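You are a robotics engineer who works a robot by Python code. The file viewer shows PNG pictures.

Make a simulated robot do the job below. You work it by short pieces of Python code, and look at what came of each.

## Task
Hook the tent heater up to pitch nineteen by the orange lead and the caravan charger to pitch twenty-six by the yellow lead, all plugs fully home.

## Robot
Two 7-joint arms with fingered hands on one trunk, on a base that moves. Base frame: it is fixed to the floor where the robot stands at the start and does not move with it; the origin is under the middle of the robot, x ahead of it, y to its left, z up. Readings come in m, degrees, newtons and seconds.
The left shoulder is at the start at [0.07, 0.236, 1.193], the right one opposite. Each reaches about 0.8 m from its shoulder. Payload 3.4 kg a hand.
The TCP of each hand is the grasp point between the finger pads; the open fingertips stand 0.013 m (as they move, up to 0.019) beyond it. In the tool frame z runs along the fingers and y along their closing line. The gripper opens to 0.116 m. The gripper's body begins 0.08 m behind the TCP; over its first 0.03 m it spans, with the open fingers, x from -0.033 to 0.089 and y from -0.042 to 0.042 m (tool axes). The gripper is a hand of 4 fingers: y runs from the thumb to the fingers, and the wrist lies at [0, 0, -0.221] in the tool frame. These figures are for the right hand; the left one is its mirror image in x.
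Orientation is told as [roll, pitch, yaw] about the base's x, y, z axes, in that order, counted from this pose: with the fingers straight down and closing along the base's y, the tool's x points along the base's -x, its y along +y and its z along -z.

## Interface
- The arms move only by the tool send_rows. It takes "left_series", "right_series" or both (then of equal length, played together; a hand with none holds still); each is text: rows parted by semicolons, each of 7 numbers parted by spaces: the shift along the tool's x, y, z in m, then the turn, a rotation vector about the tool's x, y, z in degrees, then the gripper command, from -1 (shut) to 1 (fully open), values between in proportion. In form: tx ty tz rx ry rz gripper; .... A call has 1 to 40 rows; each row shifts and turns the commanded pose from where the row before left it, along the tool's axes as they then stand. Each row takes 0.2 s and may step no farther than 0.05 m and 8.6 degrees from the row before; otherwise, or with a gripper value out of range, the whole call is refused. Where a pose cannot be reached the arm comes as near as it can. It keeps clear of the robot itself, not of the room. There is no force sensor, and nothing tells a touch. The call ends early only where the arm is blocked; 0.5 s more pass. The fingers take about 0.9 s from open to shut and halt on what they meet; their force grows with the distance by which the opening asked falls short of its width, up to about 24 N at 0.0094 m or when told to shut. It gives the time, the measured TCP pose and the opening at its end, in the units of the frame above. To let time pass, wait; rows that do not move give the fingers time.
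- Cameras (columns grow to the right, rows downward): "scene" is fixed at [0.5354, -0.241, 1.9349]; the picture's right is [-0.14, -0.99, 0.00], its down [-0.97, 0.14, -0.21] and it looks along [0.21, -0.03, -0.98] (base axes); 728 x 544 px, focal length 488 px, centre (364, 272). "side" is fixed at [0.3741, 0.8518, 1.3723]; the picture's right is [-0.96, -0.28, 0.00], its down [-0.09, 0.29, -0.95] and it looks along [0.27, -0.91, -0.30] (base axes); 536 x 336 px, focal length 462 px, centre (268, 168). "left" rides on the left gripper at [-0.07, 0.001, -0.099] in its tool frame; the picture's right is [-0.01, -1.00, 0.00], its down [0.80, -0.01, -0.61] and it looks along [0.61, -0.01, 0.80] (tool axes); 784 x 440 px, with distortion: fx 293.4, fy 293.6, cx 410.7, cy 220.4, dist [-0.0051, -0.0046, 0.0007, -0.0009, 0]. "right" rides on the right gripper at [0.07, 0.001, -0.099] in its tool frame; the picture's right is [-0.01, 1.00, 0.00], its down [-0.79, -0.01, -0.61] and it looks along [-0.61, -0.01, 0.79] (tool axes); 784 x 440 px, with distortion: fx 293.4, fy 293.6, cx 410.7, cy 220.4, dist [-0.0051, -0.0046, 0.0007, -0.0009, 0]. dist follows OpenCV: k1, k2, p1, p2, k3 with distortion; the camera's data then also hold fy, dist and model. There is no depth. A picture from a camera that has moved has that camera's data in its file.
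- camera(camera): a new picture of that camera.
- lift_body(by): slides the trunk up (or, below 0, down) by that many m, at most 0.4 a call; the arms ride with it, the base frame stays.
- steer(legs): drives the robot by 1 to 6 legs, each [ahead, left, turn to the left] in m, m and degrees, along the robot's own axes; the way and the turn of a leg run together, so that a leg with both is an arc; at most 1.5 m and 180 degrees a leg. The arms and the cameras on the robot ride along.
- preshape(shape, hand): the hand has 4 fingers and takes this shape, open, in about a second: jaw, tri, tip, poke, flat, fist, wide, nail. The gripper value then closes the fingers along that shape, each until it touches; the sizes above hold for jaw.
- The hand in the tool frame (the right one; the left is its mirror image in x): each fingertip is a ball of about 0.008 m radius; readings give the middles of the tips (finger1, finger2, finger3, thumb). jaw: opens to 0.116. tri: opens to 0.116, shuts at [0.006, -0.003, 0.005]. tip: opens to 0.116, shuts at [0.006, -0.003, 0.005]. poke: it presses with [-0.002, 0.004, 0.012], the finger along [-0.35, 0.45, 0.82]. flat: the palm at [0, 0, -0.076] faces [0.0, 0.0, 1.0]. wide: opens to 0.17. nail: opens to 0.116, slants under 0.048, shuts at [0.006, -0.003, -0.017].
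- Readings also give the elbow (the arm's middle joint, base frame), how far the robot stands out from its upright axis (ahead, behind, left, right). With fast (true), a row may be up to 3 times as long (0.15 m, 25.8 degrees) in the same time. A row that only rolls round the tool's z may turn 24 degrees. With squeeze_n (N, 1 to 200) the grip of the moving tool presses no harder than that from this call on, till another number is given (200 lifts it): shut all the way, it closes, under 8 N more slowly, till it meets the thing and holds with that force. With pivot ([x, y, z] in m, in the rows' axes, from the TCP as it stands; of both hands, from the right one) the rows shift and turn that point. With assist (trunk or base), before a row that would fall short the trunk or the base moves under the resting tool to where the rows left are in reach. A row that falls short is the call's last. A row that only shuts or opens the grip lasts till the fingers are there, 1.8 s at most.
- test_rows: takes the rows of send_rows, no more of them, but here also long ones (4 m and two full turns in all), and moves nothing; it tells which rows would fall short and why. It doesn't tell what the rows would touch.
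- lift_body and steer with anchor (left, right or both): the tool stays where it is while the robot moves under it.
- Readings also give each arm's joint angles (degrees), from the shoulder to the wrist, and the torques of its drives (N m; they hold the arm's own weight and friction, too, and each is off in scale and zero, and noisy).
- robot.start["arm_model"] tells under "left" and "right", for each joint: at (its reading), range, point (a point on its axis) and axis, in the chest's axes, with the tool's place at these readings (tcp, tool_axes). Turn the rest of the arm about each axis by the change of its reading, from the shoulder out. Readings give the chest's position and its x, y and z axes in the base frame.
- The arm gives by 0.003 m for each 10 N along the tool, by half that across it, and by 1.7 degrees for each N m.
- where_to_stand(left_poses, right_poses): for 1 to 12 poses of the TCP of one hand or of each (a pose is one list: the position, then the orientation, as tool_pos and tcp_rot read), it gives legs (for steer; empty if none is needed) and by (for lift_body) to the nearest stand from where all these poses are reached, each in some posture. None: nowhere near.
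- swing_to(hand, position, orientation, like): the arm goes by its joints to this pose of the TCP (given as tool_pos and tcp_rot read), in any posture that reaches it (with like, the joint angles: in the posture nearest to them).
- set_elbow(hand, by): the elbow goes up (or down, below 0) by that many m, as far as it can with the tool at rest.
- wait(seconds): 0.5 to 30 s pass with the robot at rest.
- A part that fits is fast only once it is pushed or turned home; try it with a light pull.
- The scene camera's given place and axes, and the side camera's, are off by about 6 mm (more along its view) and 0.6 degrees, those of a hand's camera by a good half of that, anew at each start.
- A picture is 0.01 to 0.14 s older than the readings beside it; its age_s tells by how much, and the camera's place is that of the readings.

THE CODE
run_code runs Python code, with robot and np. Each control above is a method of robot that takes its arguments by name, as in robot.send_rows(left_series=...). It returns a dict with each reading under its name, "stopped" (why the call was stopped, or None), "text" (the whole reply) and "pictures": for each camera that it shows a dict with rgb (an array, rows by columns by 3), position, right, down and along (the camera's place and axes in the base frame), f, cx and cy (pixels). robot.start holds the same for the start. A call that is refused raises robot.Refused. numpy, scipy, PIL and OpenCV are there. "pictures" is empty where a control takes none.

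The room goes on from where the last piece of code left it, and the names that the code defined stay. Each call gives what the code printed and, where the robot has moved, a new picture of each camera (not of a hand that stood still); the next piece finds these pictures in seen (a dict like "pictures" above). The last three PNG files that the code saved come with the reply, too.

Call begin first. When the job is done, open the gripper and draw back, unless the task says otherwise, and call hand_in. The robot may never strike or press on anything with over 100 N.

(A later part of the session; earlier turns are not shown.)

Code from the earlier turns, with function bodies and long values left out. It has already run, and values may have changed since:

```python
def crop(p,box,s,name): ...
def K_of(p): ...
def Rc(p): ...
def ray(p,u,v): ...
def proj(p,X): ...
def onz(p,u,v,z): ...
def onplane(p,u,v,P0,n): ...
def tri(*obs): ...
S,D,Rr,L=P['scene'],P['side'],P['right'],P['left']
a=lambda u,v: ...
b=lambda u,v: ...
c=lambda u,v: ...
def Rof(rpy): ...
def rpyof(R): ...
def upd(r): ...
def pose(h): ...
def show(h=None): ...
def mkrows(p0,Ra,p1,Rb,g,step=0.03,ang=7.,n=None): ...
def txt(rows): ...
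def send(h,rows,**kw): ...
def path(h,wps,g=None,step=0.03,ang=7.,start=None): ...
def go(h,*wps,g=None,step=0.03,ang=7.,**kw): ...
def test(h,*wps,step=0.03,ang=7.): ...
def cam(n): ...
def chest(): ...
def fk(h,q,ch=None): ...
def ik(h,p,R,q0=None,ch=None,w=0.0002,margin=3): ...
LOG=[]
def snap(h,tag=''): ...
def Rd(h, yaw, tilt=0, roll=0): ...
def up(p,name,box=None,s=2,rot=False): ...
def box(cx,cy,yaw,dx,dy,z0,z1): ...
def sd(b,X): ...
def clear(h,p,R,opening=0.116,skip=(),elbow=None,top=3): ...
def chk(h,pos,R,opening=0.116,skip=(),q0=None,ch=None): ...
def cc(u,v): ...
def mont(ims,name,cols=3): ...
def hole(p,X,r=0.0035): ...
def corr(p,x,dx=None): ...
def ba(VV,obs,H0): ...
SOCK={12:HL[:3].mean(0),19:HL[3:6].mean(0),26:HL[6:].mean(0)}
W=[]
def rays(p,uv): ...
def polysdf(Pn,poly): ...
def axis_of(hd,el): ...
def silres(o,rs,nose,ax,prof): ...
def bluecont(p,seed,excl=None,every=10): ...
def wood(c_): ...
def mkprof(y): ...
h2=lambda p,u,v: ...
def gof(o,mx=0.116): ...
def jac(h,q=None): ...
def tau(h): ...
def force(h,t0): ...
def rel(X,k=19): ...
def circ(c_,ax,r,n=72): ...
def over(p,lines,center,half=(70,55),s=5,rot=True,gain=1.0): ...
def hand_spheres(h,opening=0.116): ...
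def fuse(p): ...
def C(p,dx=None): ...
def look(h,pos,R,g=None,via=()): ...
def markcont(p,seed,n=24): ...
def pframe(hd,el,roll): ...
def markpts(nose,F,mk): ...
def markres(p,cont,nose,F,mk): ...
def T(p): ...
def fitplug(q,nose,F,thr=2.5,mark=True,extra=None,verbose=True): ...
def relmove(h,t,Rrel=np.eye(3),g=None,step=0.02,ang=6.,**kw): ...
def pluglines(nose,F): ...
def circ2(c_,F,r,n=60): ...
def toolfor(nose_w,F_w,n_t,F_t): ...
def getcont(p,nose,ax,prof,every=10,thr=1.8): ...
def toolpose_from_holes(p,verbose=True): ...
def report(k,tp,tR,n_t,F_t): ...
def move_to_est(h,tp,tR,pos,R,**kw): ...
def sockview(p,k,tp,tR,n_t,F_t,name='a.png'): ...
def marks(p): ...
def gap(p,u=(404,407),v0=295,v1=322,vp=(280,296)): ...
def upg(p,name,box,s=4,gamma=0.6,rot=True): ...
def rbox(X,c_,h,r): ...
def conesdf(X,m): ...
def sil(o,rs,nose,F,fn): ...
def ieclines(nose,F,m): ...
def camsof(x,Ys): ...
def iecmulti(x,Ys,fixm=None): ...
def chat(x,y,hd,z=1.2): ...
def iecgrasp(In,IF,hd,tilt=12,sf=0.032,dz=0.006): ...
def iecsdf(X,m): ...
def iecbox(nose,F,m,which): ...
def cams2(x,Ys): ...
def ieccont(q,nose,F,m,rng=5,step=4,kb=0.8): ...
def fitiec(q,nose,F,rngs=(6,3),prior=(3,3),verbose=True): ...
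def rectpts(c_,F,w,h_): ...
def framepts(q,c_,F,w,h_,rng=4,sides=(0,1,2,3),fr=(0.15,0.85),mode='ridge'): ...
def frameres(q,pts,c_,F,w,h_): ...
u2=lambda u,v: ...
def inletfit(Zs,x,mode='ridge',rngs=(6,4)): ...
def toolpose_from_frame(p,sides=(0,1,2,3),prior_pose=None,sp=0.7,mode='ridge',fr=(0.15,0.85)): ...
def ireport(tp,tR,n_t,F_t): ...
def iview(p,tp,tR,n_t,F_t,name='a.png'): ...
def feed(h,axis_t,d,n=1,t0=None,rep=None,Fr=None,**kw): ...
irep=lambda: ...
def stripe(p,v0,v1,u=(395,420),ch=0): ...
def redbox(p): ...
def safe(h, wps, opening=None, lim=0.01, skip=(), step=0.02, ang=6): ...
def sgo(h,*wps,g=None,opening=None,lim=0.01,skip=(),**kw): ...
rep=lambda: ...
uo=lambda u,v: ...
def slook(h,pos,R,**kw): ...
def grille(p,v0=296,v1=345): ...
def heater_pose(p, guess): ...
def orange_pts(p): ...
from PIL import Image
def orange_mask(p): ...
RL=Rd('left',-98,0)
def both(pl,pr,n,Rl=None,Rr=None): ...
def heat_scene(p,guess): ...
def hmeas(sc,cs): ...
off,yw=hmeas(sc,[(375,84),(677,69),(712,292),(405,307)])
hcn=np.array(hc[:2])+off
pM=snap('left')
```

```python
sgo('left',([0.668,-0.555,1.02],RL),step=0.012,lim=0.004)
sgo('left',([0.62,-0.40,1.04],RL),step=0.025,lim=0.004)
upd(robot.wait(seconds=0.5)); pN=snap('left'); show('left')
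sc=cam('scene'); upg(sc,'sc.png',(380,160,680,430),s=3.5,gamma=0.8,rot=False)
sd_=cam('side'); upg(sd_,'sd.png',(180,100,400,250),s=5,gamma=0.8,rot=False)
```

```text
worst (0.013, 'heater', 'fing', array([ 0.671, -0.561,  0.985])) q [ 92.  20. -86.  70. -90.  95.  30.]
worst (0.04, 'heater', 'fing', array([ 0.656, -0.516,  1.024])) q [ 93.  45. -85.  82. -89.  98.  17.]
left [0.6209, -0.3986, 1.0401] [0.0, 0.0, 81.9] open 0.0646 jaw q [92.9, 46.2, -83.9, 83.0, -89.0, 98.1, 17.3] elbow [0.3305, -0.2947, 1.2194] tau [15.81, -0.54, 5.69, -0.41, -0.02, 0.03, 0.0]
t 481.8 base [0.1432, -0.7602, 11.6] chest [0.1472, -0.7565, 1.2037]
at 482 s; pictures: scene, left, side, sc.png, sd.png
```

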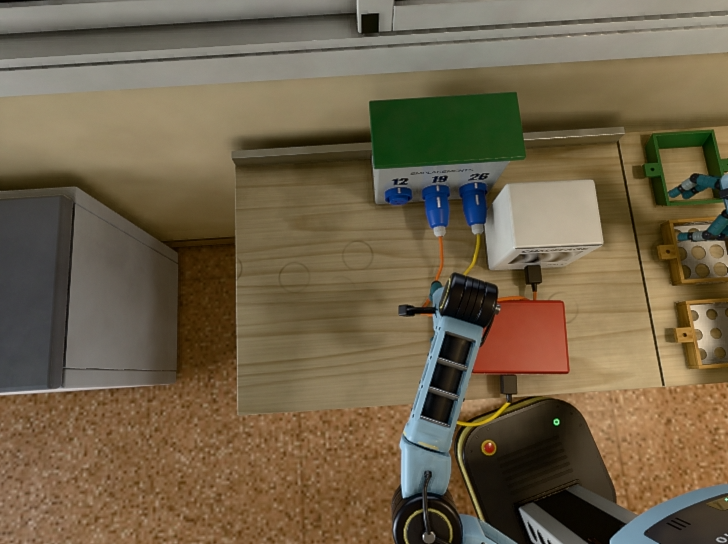

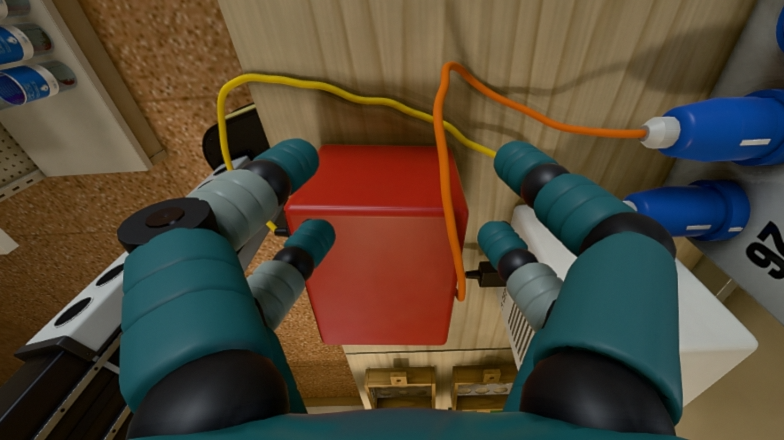

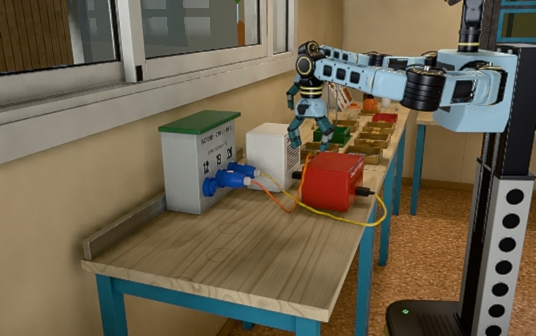

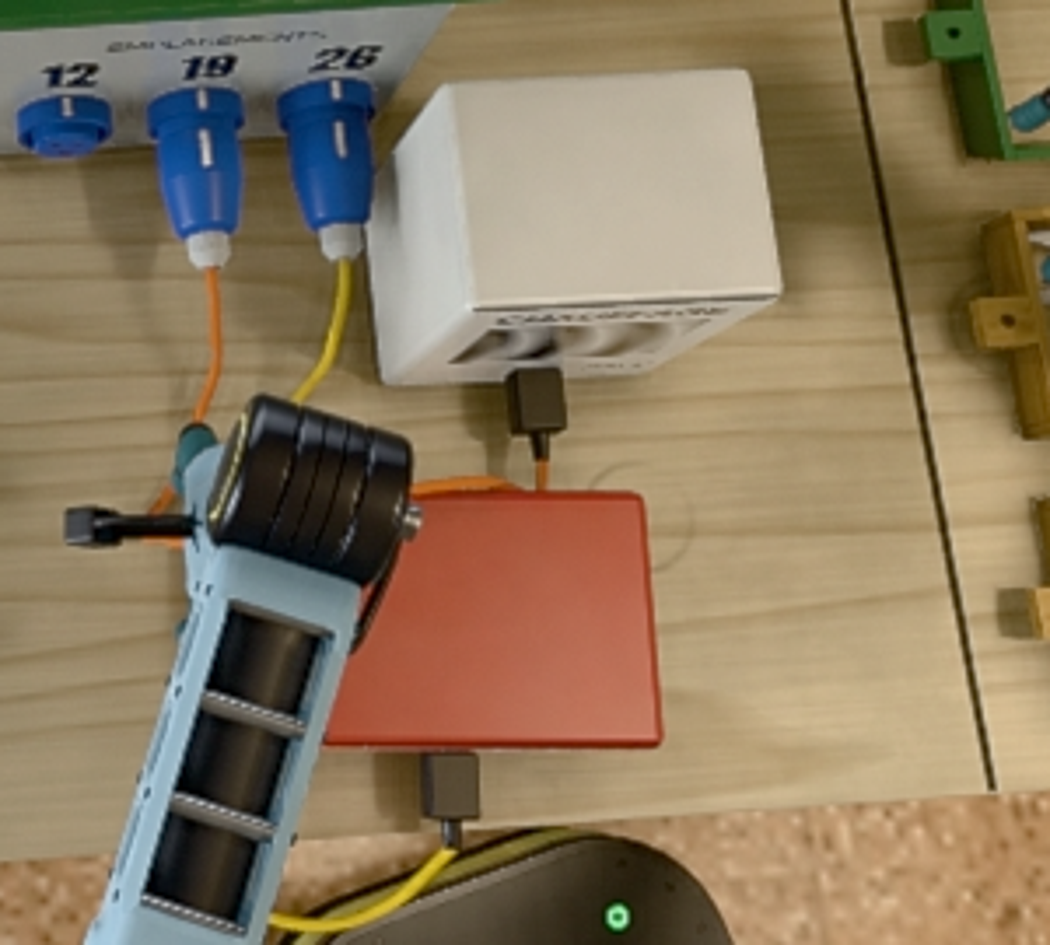

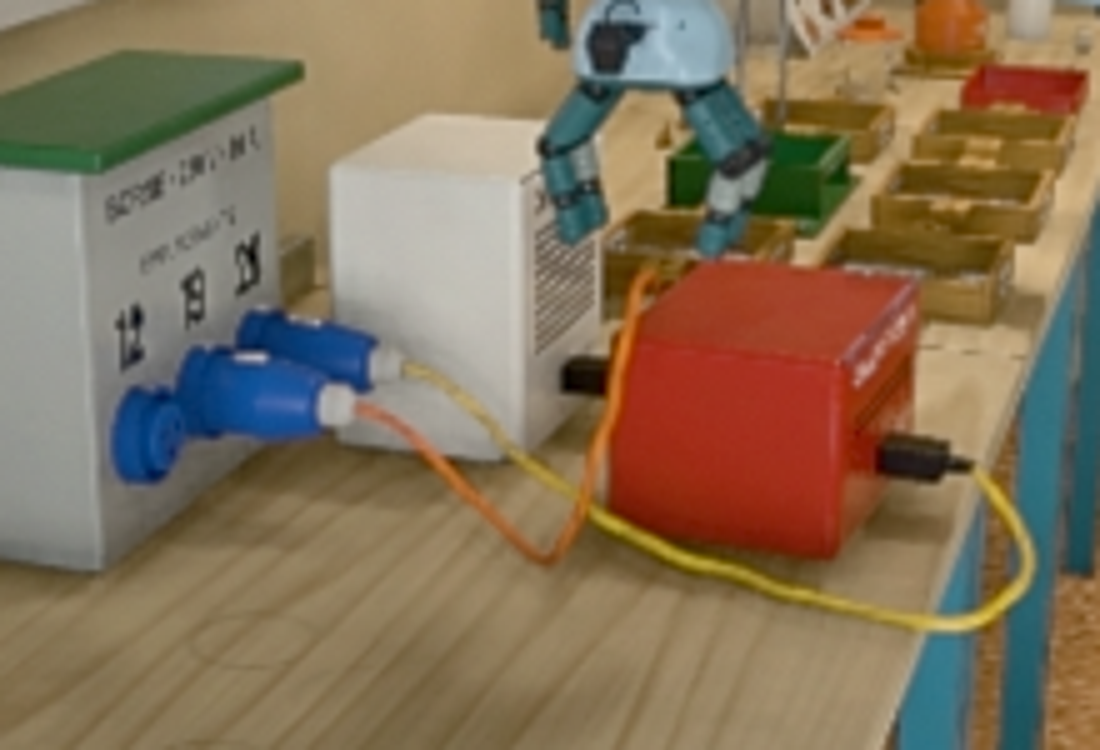

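```python
Rv=Rd('right',85,15)
pO=slook('right',[0.712,-0.81,0.93],Rv,g=gof(0.1))
show('right')
cO=C(pO); fc=np.array([hcn[0],hcn[1],0.86])-0.069*np.array([np.cos(np.radians(yw)),np.sin(np.radians(yw)),0]); print(fc, cO['position'], proj(cO,fc))
u,v=proj(cO,fc).astype(int)
upg(pO,'pO.png',(u-60,v-50,u+110,v+50),s=7,gamma=0.6,rot=True)
```

```text
worst (0.047, 'heater', 'tip', array([ 0.712, -0.81 ,  0.93 ])) q [ 75.  43. -79.  86. -93.  77.  57.]
right [0.7118, -0.8089, 0.9298] [0.0, -15.2, 85.1] open 0.1018 jaw q [75.5, 43.7, -80.2, 86.4, -92.4, 75.9, 57.5] elbow [0.5016, -1.0948, 1.1567] tau [14.28, 1.1, 7.65, 1.09, 0.15, -0.2, -0.01]
t 486.9 base [0.1432, -0.7602, 11.6] chest [0.1468, -0.7566, 1.2058]
[ 0.7315 -0.6467  0.86  ] [ 0.7045 -0.9033  1.0058] [407.5513 261.5595]
at 487 s; pictures: scene, right, side, pO.png
```

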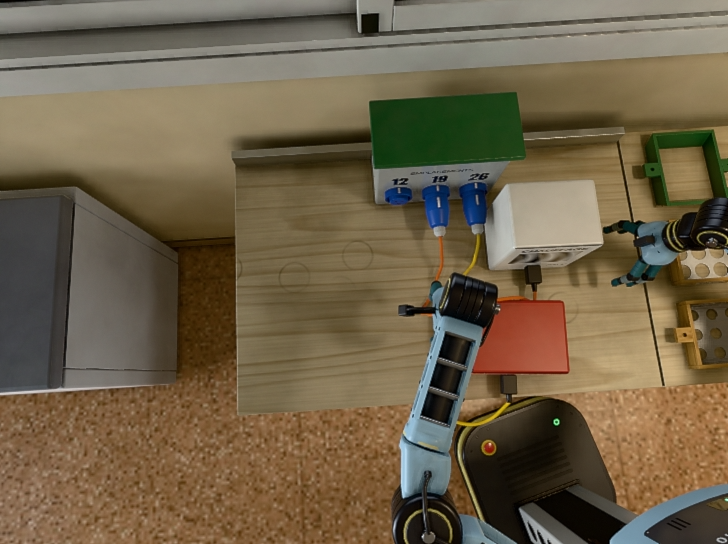

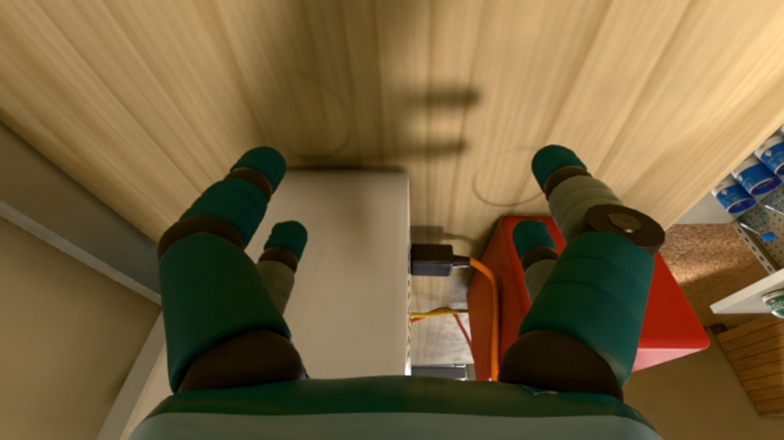

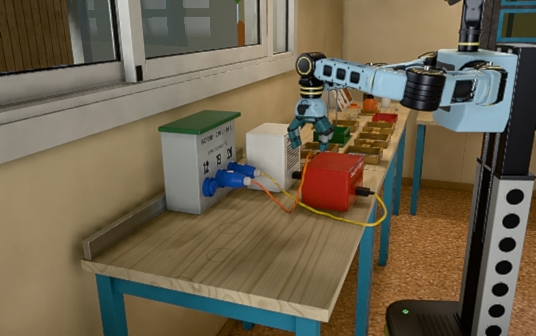

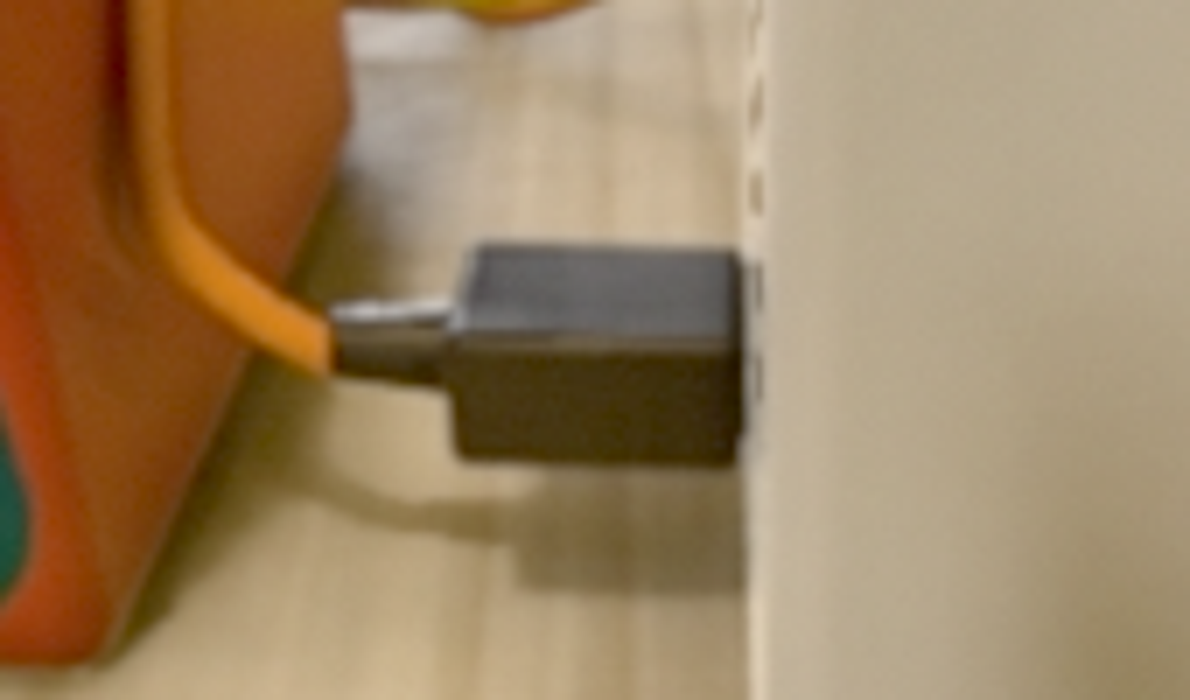

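```python
for i,p in list(enumerate(LOG))[-32:]:
    t=p['tool']; print(i,p['hand'],p.get('tag'),np.round(t[0],3),np.round(p['position'],3),np.round(p['along'],2))
```

```text
134 left  [ 0.665 -0.748  0.868] [ 0.578 -0.745  0.95 ] [ 0.76 -0.04 -0.65]
135 left  [ 0.665 -0.748  0.868] [ 0.578 -0.745  0.95 ] [ 0.76 -0.04 -0.65]
136 left  [ 0.67  -0.748  0.868] [ 0.582 -0.744  0.951] [ 0.76 -0.05 -0.65]
137 left  [ 0.671 -0.75   0.868] [ 0.582 -0.744  0.95 ] [ 0.76 -0.04 -0.65]
138 left  [ 0.673 -0.75   0.868] [ 0.585 -0.744  0.95 ] [ 0.75 -0.04 -0.65]
139 left  [ 0.675 -0.75   0.869] [ 0.587 -0.744  0.951] [ 0.76 -0.05 -0.65]
140 right  [ 0.794 -0.757  1.036] [ 0.777 -0.826  1.133] [ 0.14  0.6  -0.79]
141 left  [ 0.675 -0.75   0.869] [ 0.585 -0.744  0.95 ] [ 0.76 -0.04 -0.65]
142 left  [ 0.674 -0.75   0.869] [ 0.585 -0.743  0.95 ] [ 0.76 -0.04 -0.65]
143 left  [ 0.674 -0.75   0.869] [ 0.585 -0.744  0.95 ] [ 0.76 -0.04 -0.64]
144 left  [ 0.675 -0.75   0.868] [ 0.585 -0.744  0.951] [ 0.76 -0.04 -0.65]
145 left  [ 0.675 -0.75   0.868] [ 0.585 -0.744  0.95 ] [ 0.76 -0.04 -0.65]
146 left  [ 0.663 -0.749  0.902] [ 0.574 -0.745  0.984] [ 0.76 -0.04 -0.65]
147 left  [ 0.549 -0.658  1.032] [ 0.554 -0.589  1.129] [-0.05 -0.6  -0.8 ]
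148 left  [ 0.549 -0.658  1.032] [ 0.554 -0.589  1.129] [-0.05 -0.6  -0.8 ]
149 left  [ 0.51  -0.662  1.03 ] [ 0.515 -0.591  1.129] [-0.05 -0.6  -0.8 ]
150 left  [ 0.555 -0.693  0.989] [ 0.565 -0.625  1.088] [-0.08 -0.6  -0.79]
151 left  [ 0.553 -0.695  0.922] [ 0.563 -0.625  1.019] [-0.08 -0.61 -0.79]
152 left  [ 0.553 -0.696  0.922] [ 0.563 -0.625  1.019] [-0.08 -0.61 -0.79]
153 left  [ 0.65  -0.633  0.976] [ 0.658 -0.565  1.076] [-0.07 -0.6  -0.8 ]
154 left  [ 0.646 -0.655  0.973] [ 0.657 -0.586  1.072] [-0.09 -0.6  -0.79]
155 right  [ 0.768 -0.908  1.   ] [ 0.761 -1.01   1.063] [ 0.07  0.86 -0.51]
156 right  [ 0.773 -0.886  0.886] [ 0.766 -0.988  0.948] [ 0.07  0.86 -0.51]
157 left  [ 0.659 -0.649  0.972] [ 0.669 -0.58   1.07 ] [-0.08 -0.6  -0.79]
158 left  [ 0.667 -0.592  0.964] [ 0.677 -0.522  1.062] [-0.08 -0.6  -0.79]
159 left  [ 0.672 -0.569  0.963] [ 0.681 -0.499  1.062] [-0.08 -0.6  -0.79]
160 left  [ 0.675 -0.553  0.961] [ 0.685 -0.483  1.06 ] [-0.08 -0.6  -0.8 ]
161 left  [ 0.68  -0.545  0.957] [ 0.691 -0.476  1.056] [-0.08 -0.6  -0.79]
162 left  [ 0.677 -0.561  0.972] [ 0.685 -0.492  1.071] [-0.08 -0.6  -0.79]
163 left  [ 0.672 -0.563  0.974] [ 0.682 -0.493  1.073] [-0.08 -0.6  -0.79]
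164 left  [ 0.621 -0.399  1.04 ] [ 0.631 -0.329  1.138] [-0.08 -0.6  -0.79]
165 right  [ 0.712 -0.809  0.93 ] [ 0.704 -0.903  1.006] [ 0.07  0.79 -0.61]
at 487 s; pictures: none, as the robot has not moved
```

```python
Rv=Rd('right',85,5)
ims=[];PV=[]
for x in (0.714,0.719):
    p=slook('right',[x,-0.782,0.868],Rv); PV.append(p)
    c_=C(p); u,v=proj(c_,fc).astype(int); n_=np.array([np.cos(np.radians(yw)),np.sin(np.radians(yw)),0])
    print(c_['position'].round(4),'off plane',((c_['position']-fc)@n_).round(4),u,v)
    ims.append(upg(p,None,(u-30,v-35,u+90,v+35),s=9,gamma=0.6,rot=True))
W=Image.new('RGB',(ims[0].width,ims[0].height*2))
for i,im in enumerate(ims): W.paste(im,(0,i*im.height))
W.save('graz.png')
```

```text
worst (-0.004, 'heater', 'block', array([ 0.714, -0.782,  0.868])) q [ 74.  30. -87.  73. -99.  77.  60.]
Traceback (most recent call last):
  File "code109", line 4, in <module>
    p=slook('right',[x,-0.782,0.868],Rv); PV.append(p)
  File "code79", line 4, in slook
    sgo(h,(pos,R),step=0.01,ang=5,**kw); upd(robot.wait(seconds=0.5)); return snap(h)
    ~~~^^^^^^^^^^^^^^^^^^^^^^^^^^^^^^^^
  File "code57", line 23, in sgo
    safe(h,wps,opening,lim,skip); return go(h,*wps,g=g,**kw)
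    ~~~~^^^^^^^^^^^^^^^^^^^^^^^^
  File "code57", line 20, in safe
    print('worst',worst,'q',q.round(0)); assert worst[0]>=lim,'too near'
                                                ^^^^^^^^^^^^^
AssertionError: too near
at 487 s; pictures: none, as the robot has not moved
```

```python
Rv=Rd('right',85,10)
ims=[];PV=[]
for x in (0.713,0.718):
    p=slook('right',[x,-0.795,0.866],Rv); PV.append(p)
    c_=C(p); u,v=proj(c_,fc).astype(int); n_=np.array([np.cos(np.radians(yw)),np.sin(np.radians(yw)),0])
    print(c_['position'].round(4),'off plane',((c_['position']-fc)@n_).round(4),u,v)
    ims.append(upg(p,None,(u-30,v-35,u+90,v+35),s=9,gamma=0.6,rot=True))
W=Image.new('RGB',(ims[0].width,ims[0].height*2))
for i,im in enumerate(ims): W.paste(im,(0,i*im.height))
W.save('graz.png')
```

```text
worst (0.02, 'heater', 'block', array([ 0.713, -0.795,  0.866])) q [ 72.  35. -85.  77. -98.  73.  58.]
[ 0.7048 -0.8831  0.9492] off plane -0.0063 404 338
worst (0.019, 'heater', 'block', array([ 0.718, -0.795,  0.866])) q [ 72.  35. -84.  76. -98.  73.  57.]
[ 0.7127 -0.8804  0.9491] off plane 0.0013 415 337
at 491 s; pictures: scene, right, side, graz.png
```

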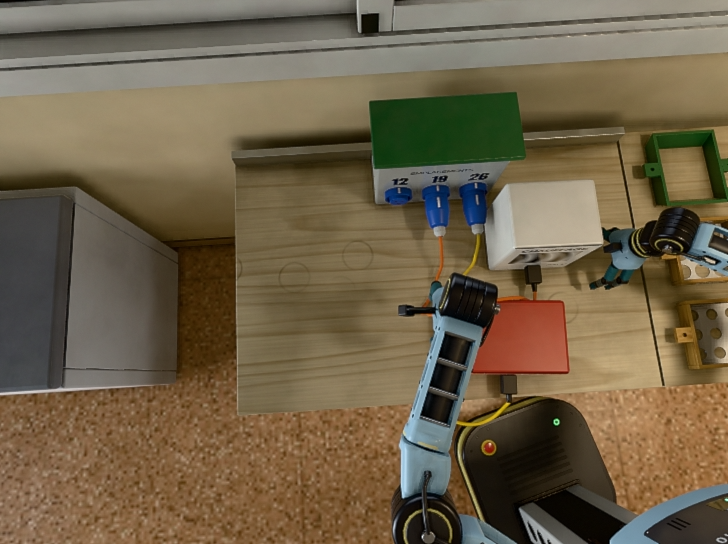

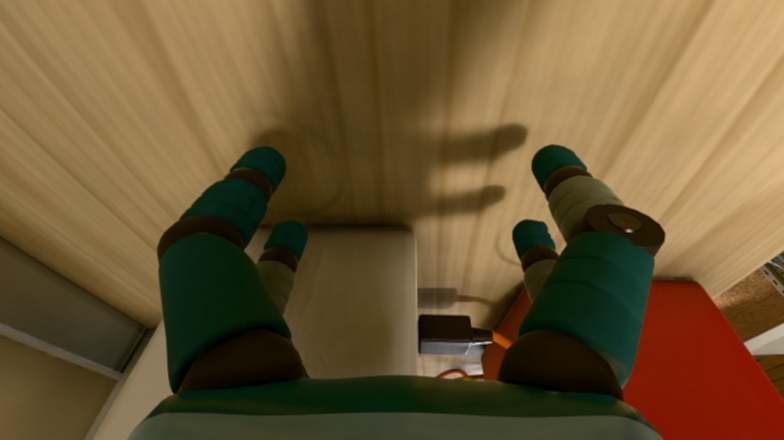

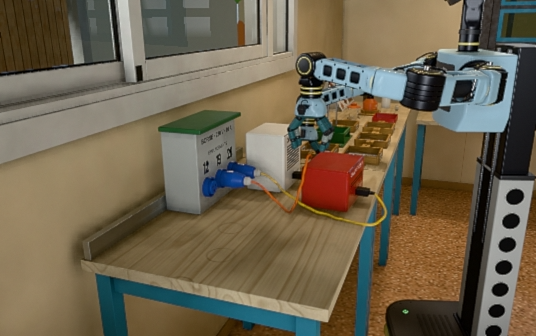

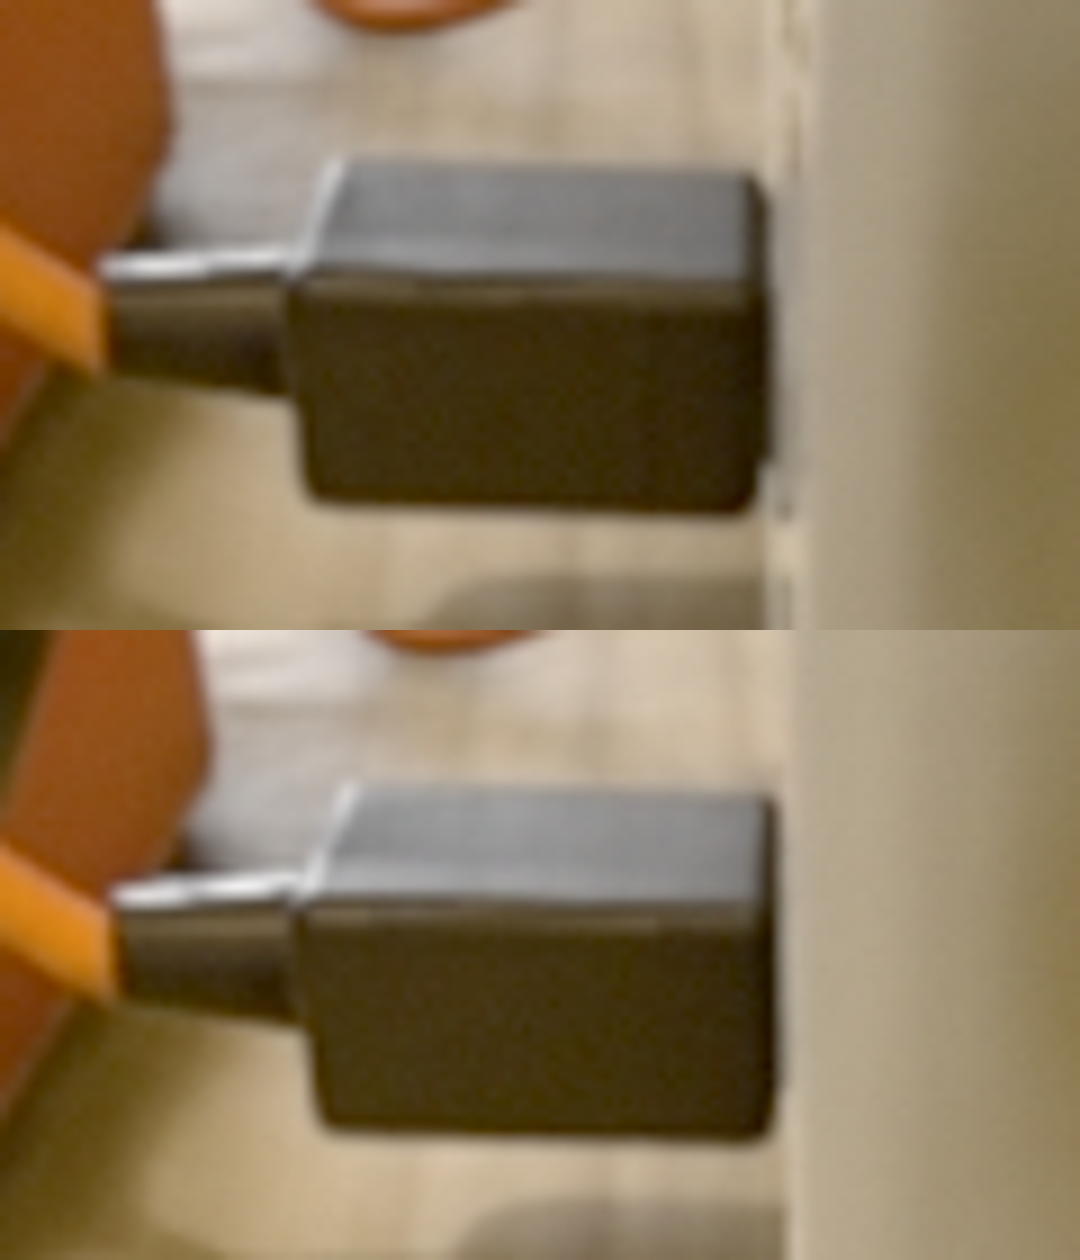

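```python
sgo('right',([0.712,-0.82,0.93],Rd('right',85,10)),step=0.02)
yc=-8.25; nc=np.array([np.cos(np.radians(yc)),np.sin(np.radians(yc)),0]); tc=np.array([-nc[1],nc[0],0])
fcc=np.array([0.5731,-0.5549,0.86])-0.075*nc; print(fcc)
Rw=Rd('left',-98.25,10)
base_=fcc+tc*0.15; base_[2]=0.875
sgo('left',(base_+[0,0.02,0.13],Rw),g=gof(0.1),step=0.025)
ims=[];PW=[]
for dx in (-0.006,0.0):
    p=slook('left',base_+nc*dx,Rw); PW.append(p)
    c_=C(p); u,v=proj(c_,fcc).astype(int)
    print(c_['position'].round(4),'off plane',((c_['position']-fcc)@nc).round(4),u,v)
    ims.append(upg(p,None,(u-90,v-35,u+30,v+35),s=9,gamma=0.6,rot=True))
W=Image.new('RGB',(ims[0].width,ims[0].height*2))
for i,im in enumerate(ims): W.paste(im,(0,i*im.height))
W.save('graz.png')
```

```text
worst (0.025, 'heater', 'block', array([ 0.718, -0.801,  0.882])) q [ 77.  42. -82.  84. -94.  80.  58.]
[ 0.4989 -0.5441  0.86  ]
worst (0.064, 'charger', 'tip', array([ 0.52 , -0.376,  1.005])) q [ 87.  69. -84. 104. -80.  91.  15.]
worst (0.021, 'charger', 'tip', array([ 0.514, -0.395,  0.875])) q [ 73.  66. -89. 103. -91.  74.  16.]
[ 0.5268 -0.3123  0.9582] off plane -0.0056 412 324
worst (0.021, 'charger', 'tip', array([ 0.516, -0.395,  0.876])) q [ 74.  65. -90. 102. -90.  74.  15.]
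[ 0.5331 -0.3146  0.9564] off plane 0.0009 402 328
at 499 s; pictures: scene, right, left, side, graz.png
```

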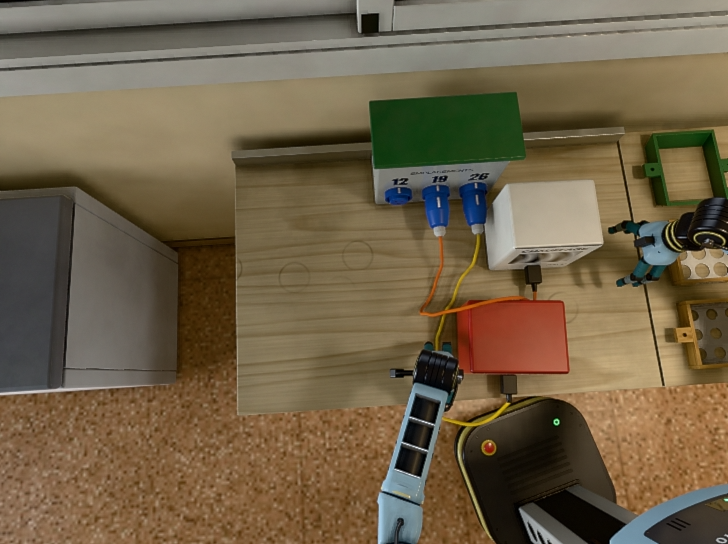

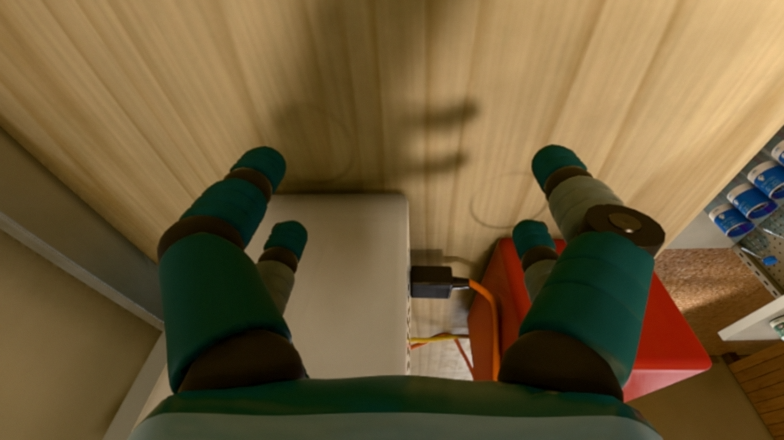

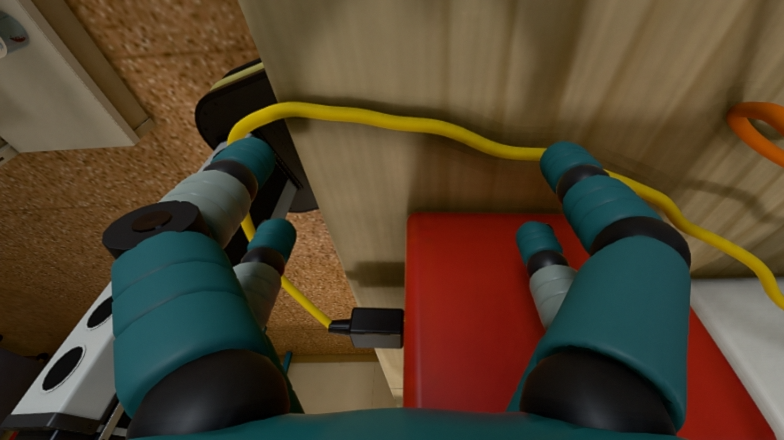

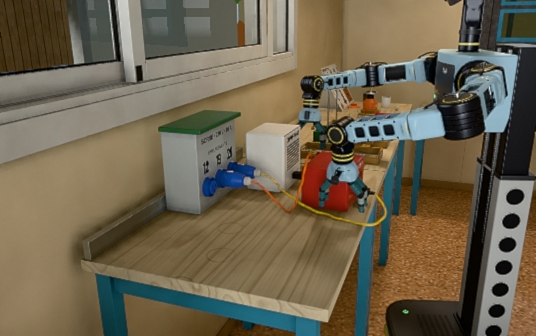

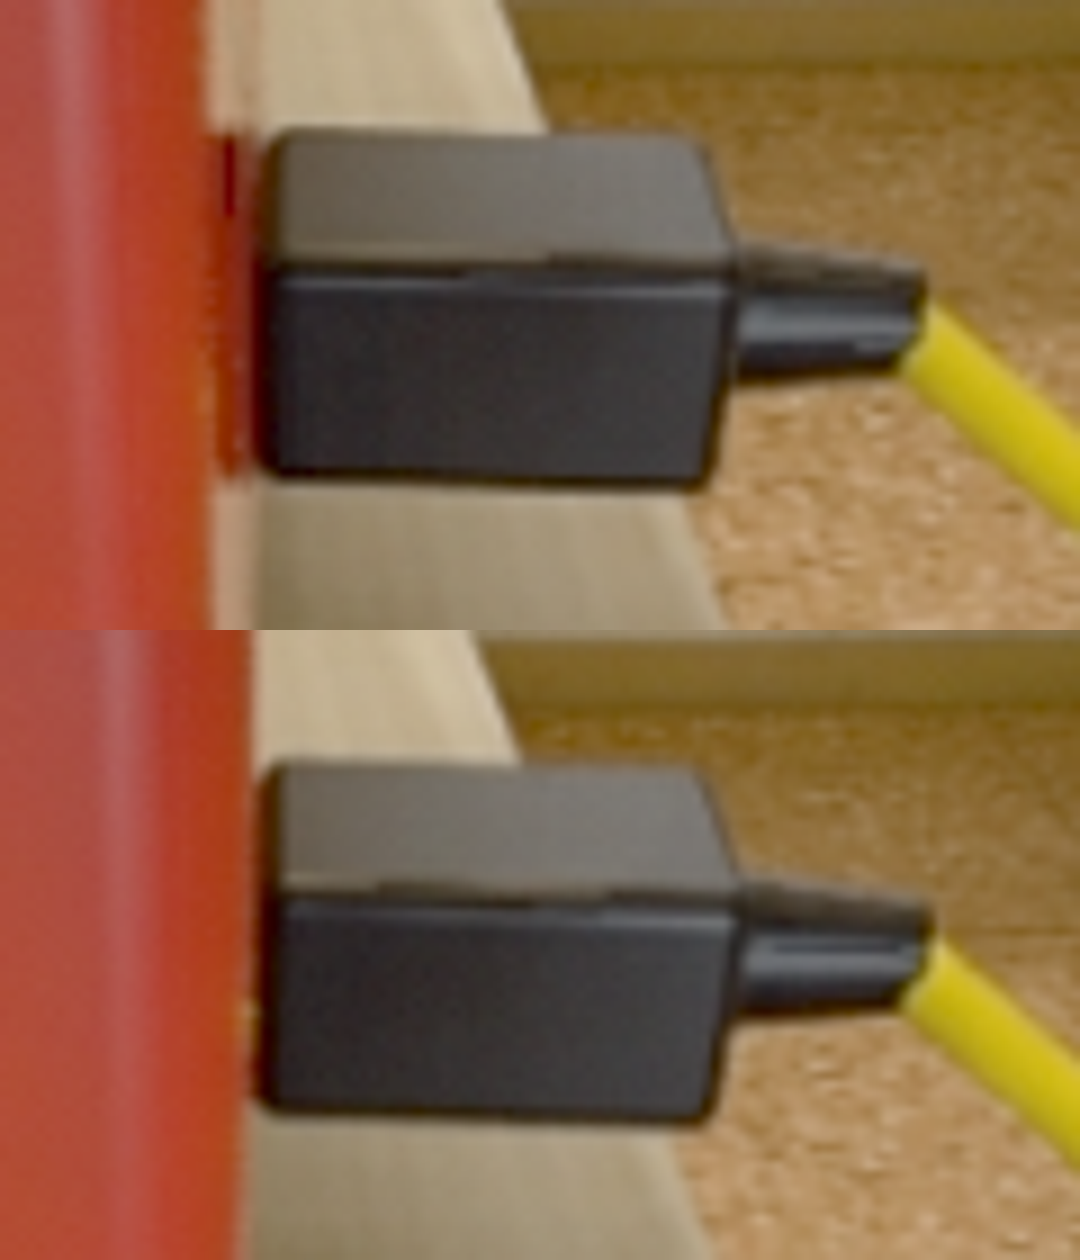

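```python
p,R=pose('left')
sgo('left',(p+[0,0.02,0.16],R),step=0.025)
Rz=Rd('left',-45,5)
chk('left',[0.79,-0.40,1.0],Rz,0.1)
pZ=slook('left',[0.78,-0.40,1.0],Rz)
show('left')
upg(pZ,'pZ.png',(200,60,640,380),s=2.8,gamma=0.7,rot=True)
```

```text
worst (0.026, 'charger', 'tip', array([ 0.521, -0.392,  0.914])) q [ 89.  68. -81. 103. -79.  96.  16.]
[ 0.79 -0.4   1.  ] [ 91.   6. -89.  11. -87.  81.  39.] 0.0206 6.5 el [ 0.43 -0.46  1.21] [(0.064, 'roof', 'fing'), (0.074, 'pillar', 'fing'), (0.081, 'oplug', 'tip')]
REACH? [ 0.78 -0.4   1.  ] 0.016140690036818506 5.079777227850477
worst (0.053, 'charger', 'tip', array([ 0.715, -0.394,  1.008])) q [ 91.   6. -89.  11. -87.  83.  39.]
left [0.7446, -0.3973, 1.0051] [0.4, 5.7, 127.0] open 0.1002 jaw q [90.7, 8.9, -83.1, 14.4, -91.5, 89.7, 30.6] elbow [0.4289, -0.4411, 1.2156] tau [19.68, 0.26, 1.83, 0.69, 0.02, 0.01, 0.03]
t 507.2 base [0.1432, -0.7603, 11.6] chest [0.1474, -0.7566, 1.2118]
at 507 s; pictures: scene, left, side, pZ.png
```

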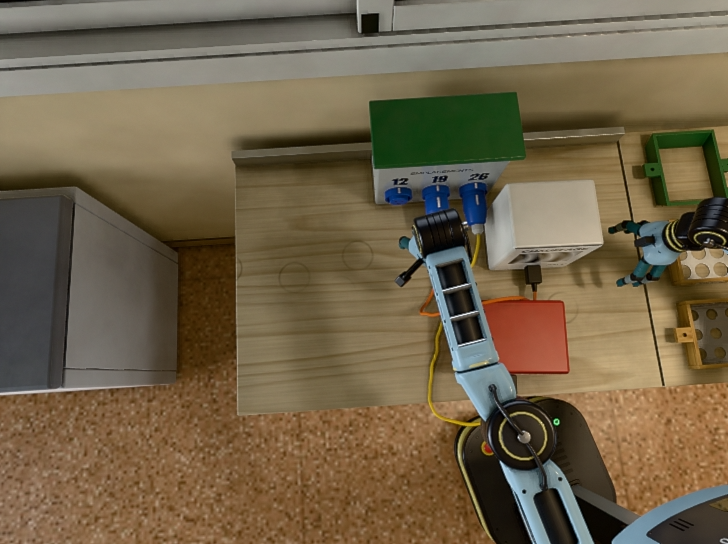

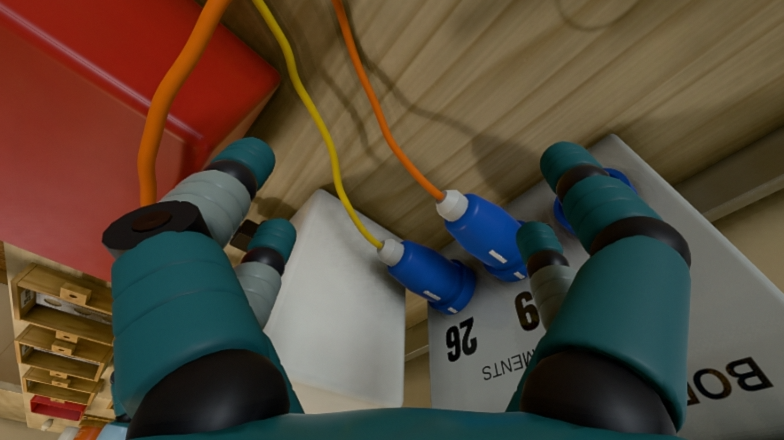

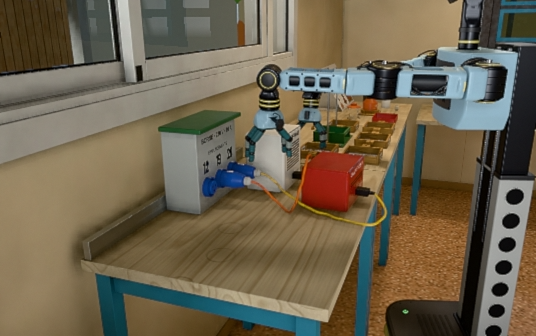

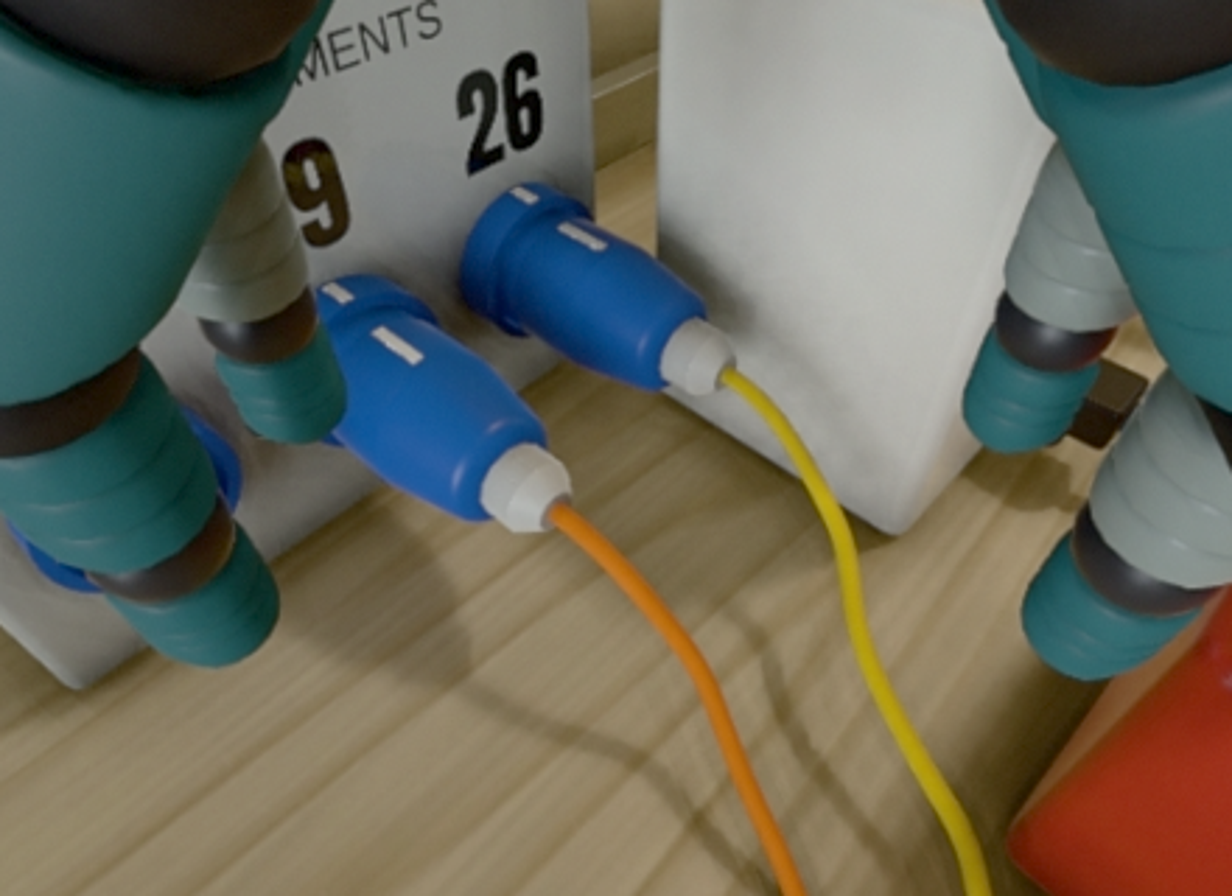

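```python
cZ=C(pZ); ax=np.array([0.9975,-0.0703,0])
for n,(x,y) in ((19,(556,513)),(26,(726,376))):
    X=onz(cZ,640-x/2.8-0.5,380-y/2.8-0.5,0.894); print(n,X.round(4),'tail to mouth',((SOCK[n]-X)@ax).round(4))
sgo('left',([0.66,-0.37,1.08],Rd('left',-55,0)),([0.50,-0.30,1.12],Rd('left',-55,0)),g=1,step=0.03)
sgo('right',([0.69,-0.87,1.03],Rd('right',80,5)),([0.56,-0.97,1.12],Rd('right',65,0)),g=1,step=0.03)
upd(robot.wait(seconds=2)); show('left'); show('right')
sc=cam('scene')
a=upg(S,None,(330,70,728,450),s=2,gamma=0.9,rot=False); b=upg(sc,None,(330,70,728,450),s=2,gamma=0.9,rot=False)
W=Image.new('RGB',(a.width*2,a.height)); W.paste(a,(0,0)); W.paste(b,(a.width,0)); W.save('cmp.png')
upg(sc,'sc.png',(400,160,700,430),s=3.5,gamma=0.8,rot=False)
```

```text
19 [ 0.8158 -0.4444  0.894 ] tail to mouth 0.086
26 [ 0.81   -0.5293  0.894 ] tail to mouth 0.0858
worst (0.067, 'charger', 'tip', array([ 0.723, -0.39 ,  1.024])) q [100.  72. -78. 100. -83. 110.  52.]
worst (0.072, 'heater', 'tip', array([ 0.704, -0.833,  0.955])) q [ 97.  75. -70. 122. -73. 111.  87.]
left [0.4969, -0.2998, 1.1212] [-0.1, -0.1, 125.0] open 0.1157 jaw q [101.1, 72.1, -78.1, 99.7, -82.7, 111.4, 52.5] elbow [0.2198, -0.2463, 1.2284] tau [10.91, -1.21, 5.4, -0.68, -0.01, 0.05, 0.01]
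t 514.6 base [0.1432, -0.7602, 11.6] chest [0.1447, -0.7571, 1.2017]
right [0.563, -0.9699, 1.121] [-0.2, 0.2, 65.4] open 0.1161 jaw q [95.3, 74.2, -67.9, 121.7, -73.9, 112.1, 87.2] elbow [0.409, -1.2061, 1.2227] tau [8.13, -0.57, 6.46, -1.01, 0.03, -0.05, -0.02]
t 514.6 base [0.1432, -0.7602, 11.6] chest [0.1447, -0.7571, 1.2017]
at 515 s; pictures: scene, right, left, side, cmp.png, sc.png
```

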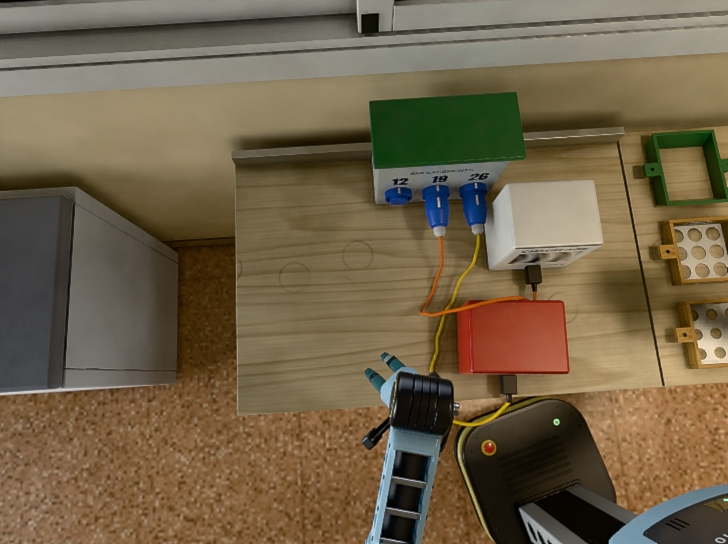

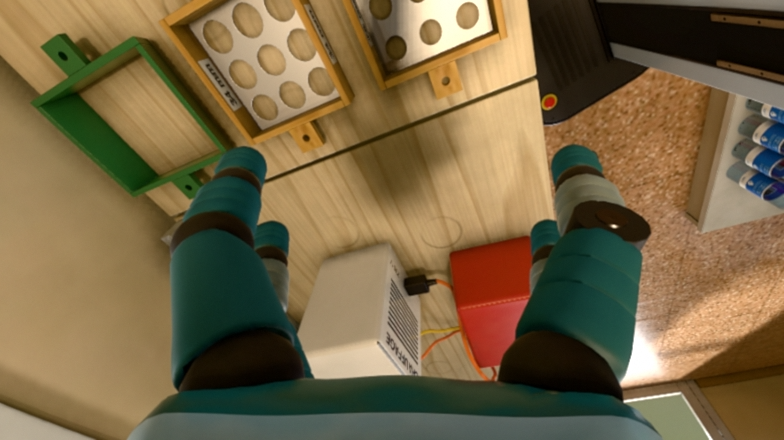

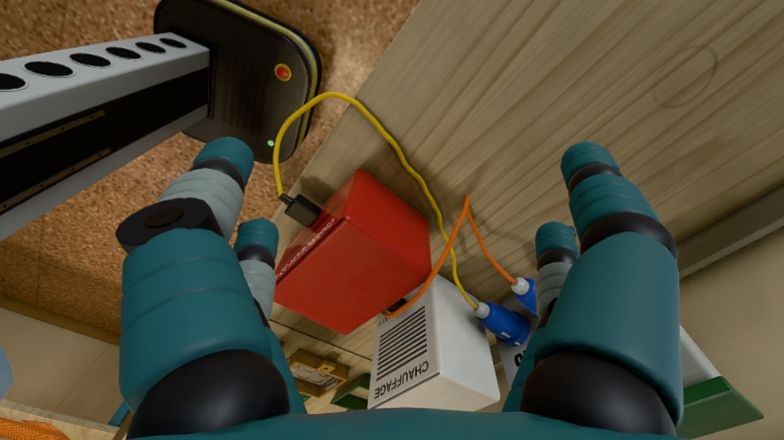

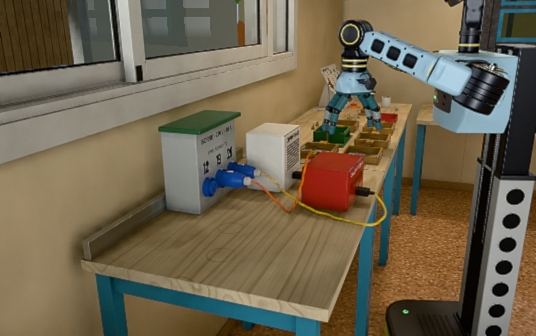

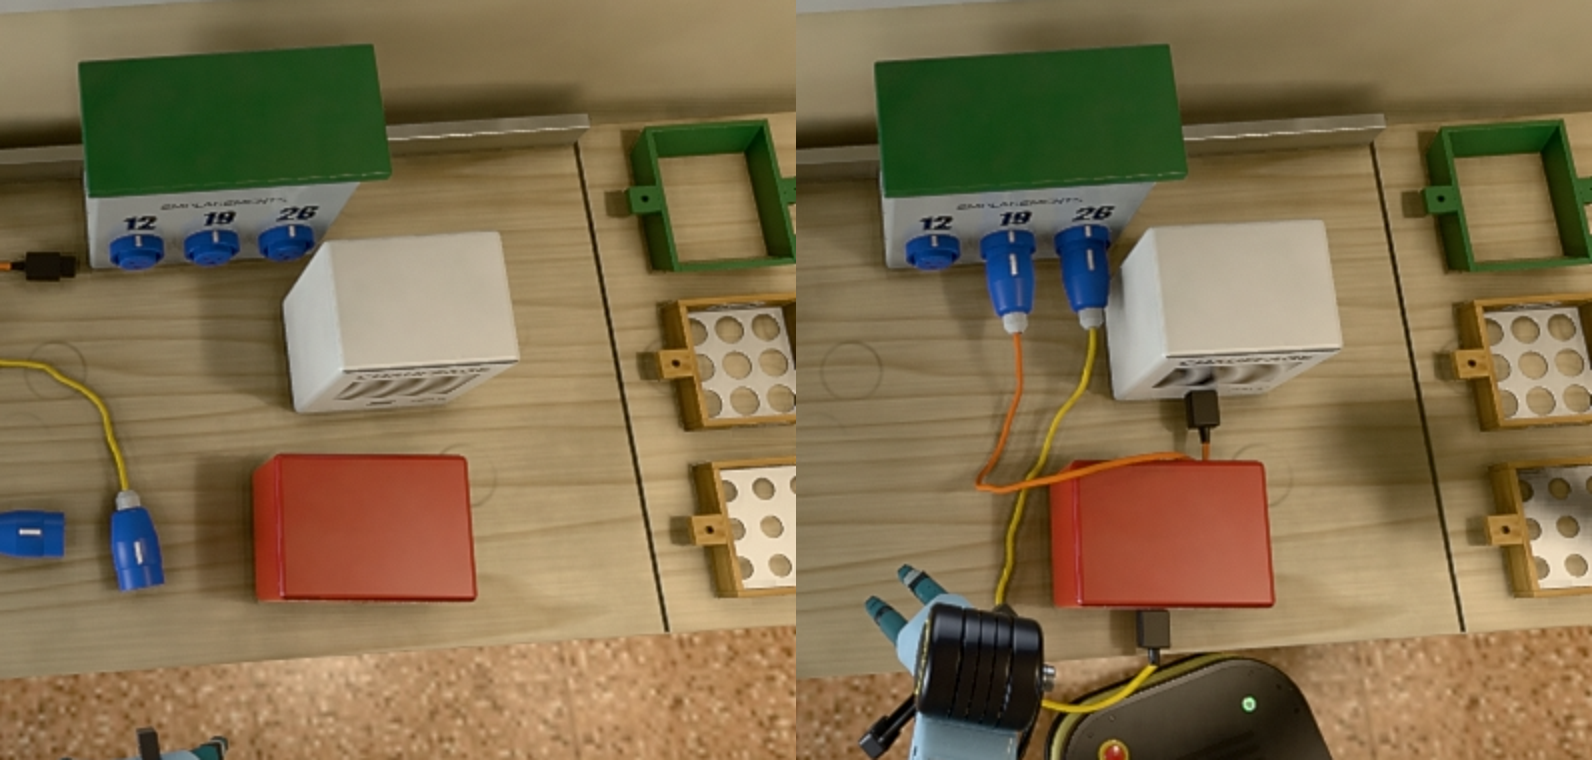

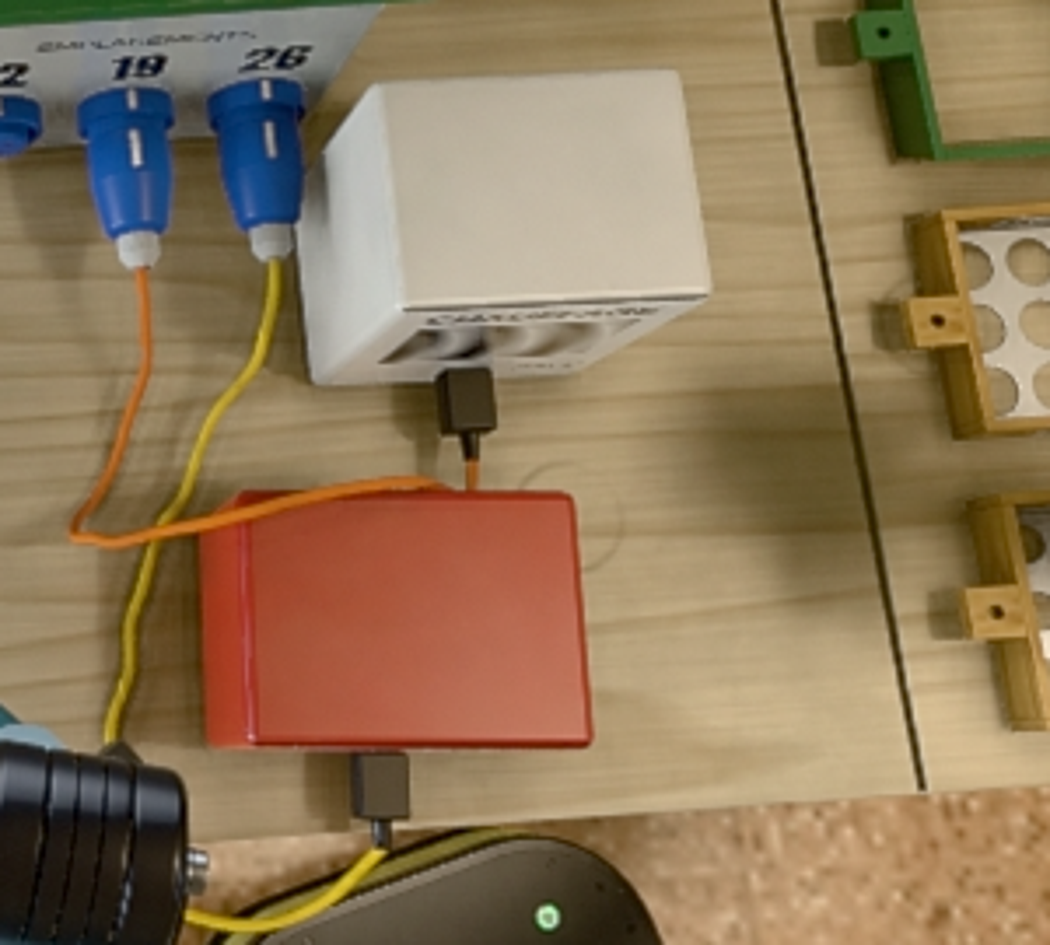

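Request:
hand_in()

```text
Handed in.
```

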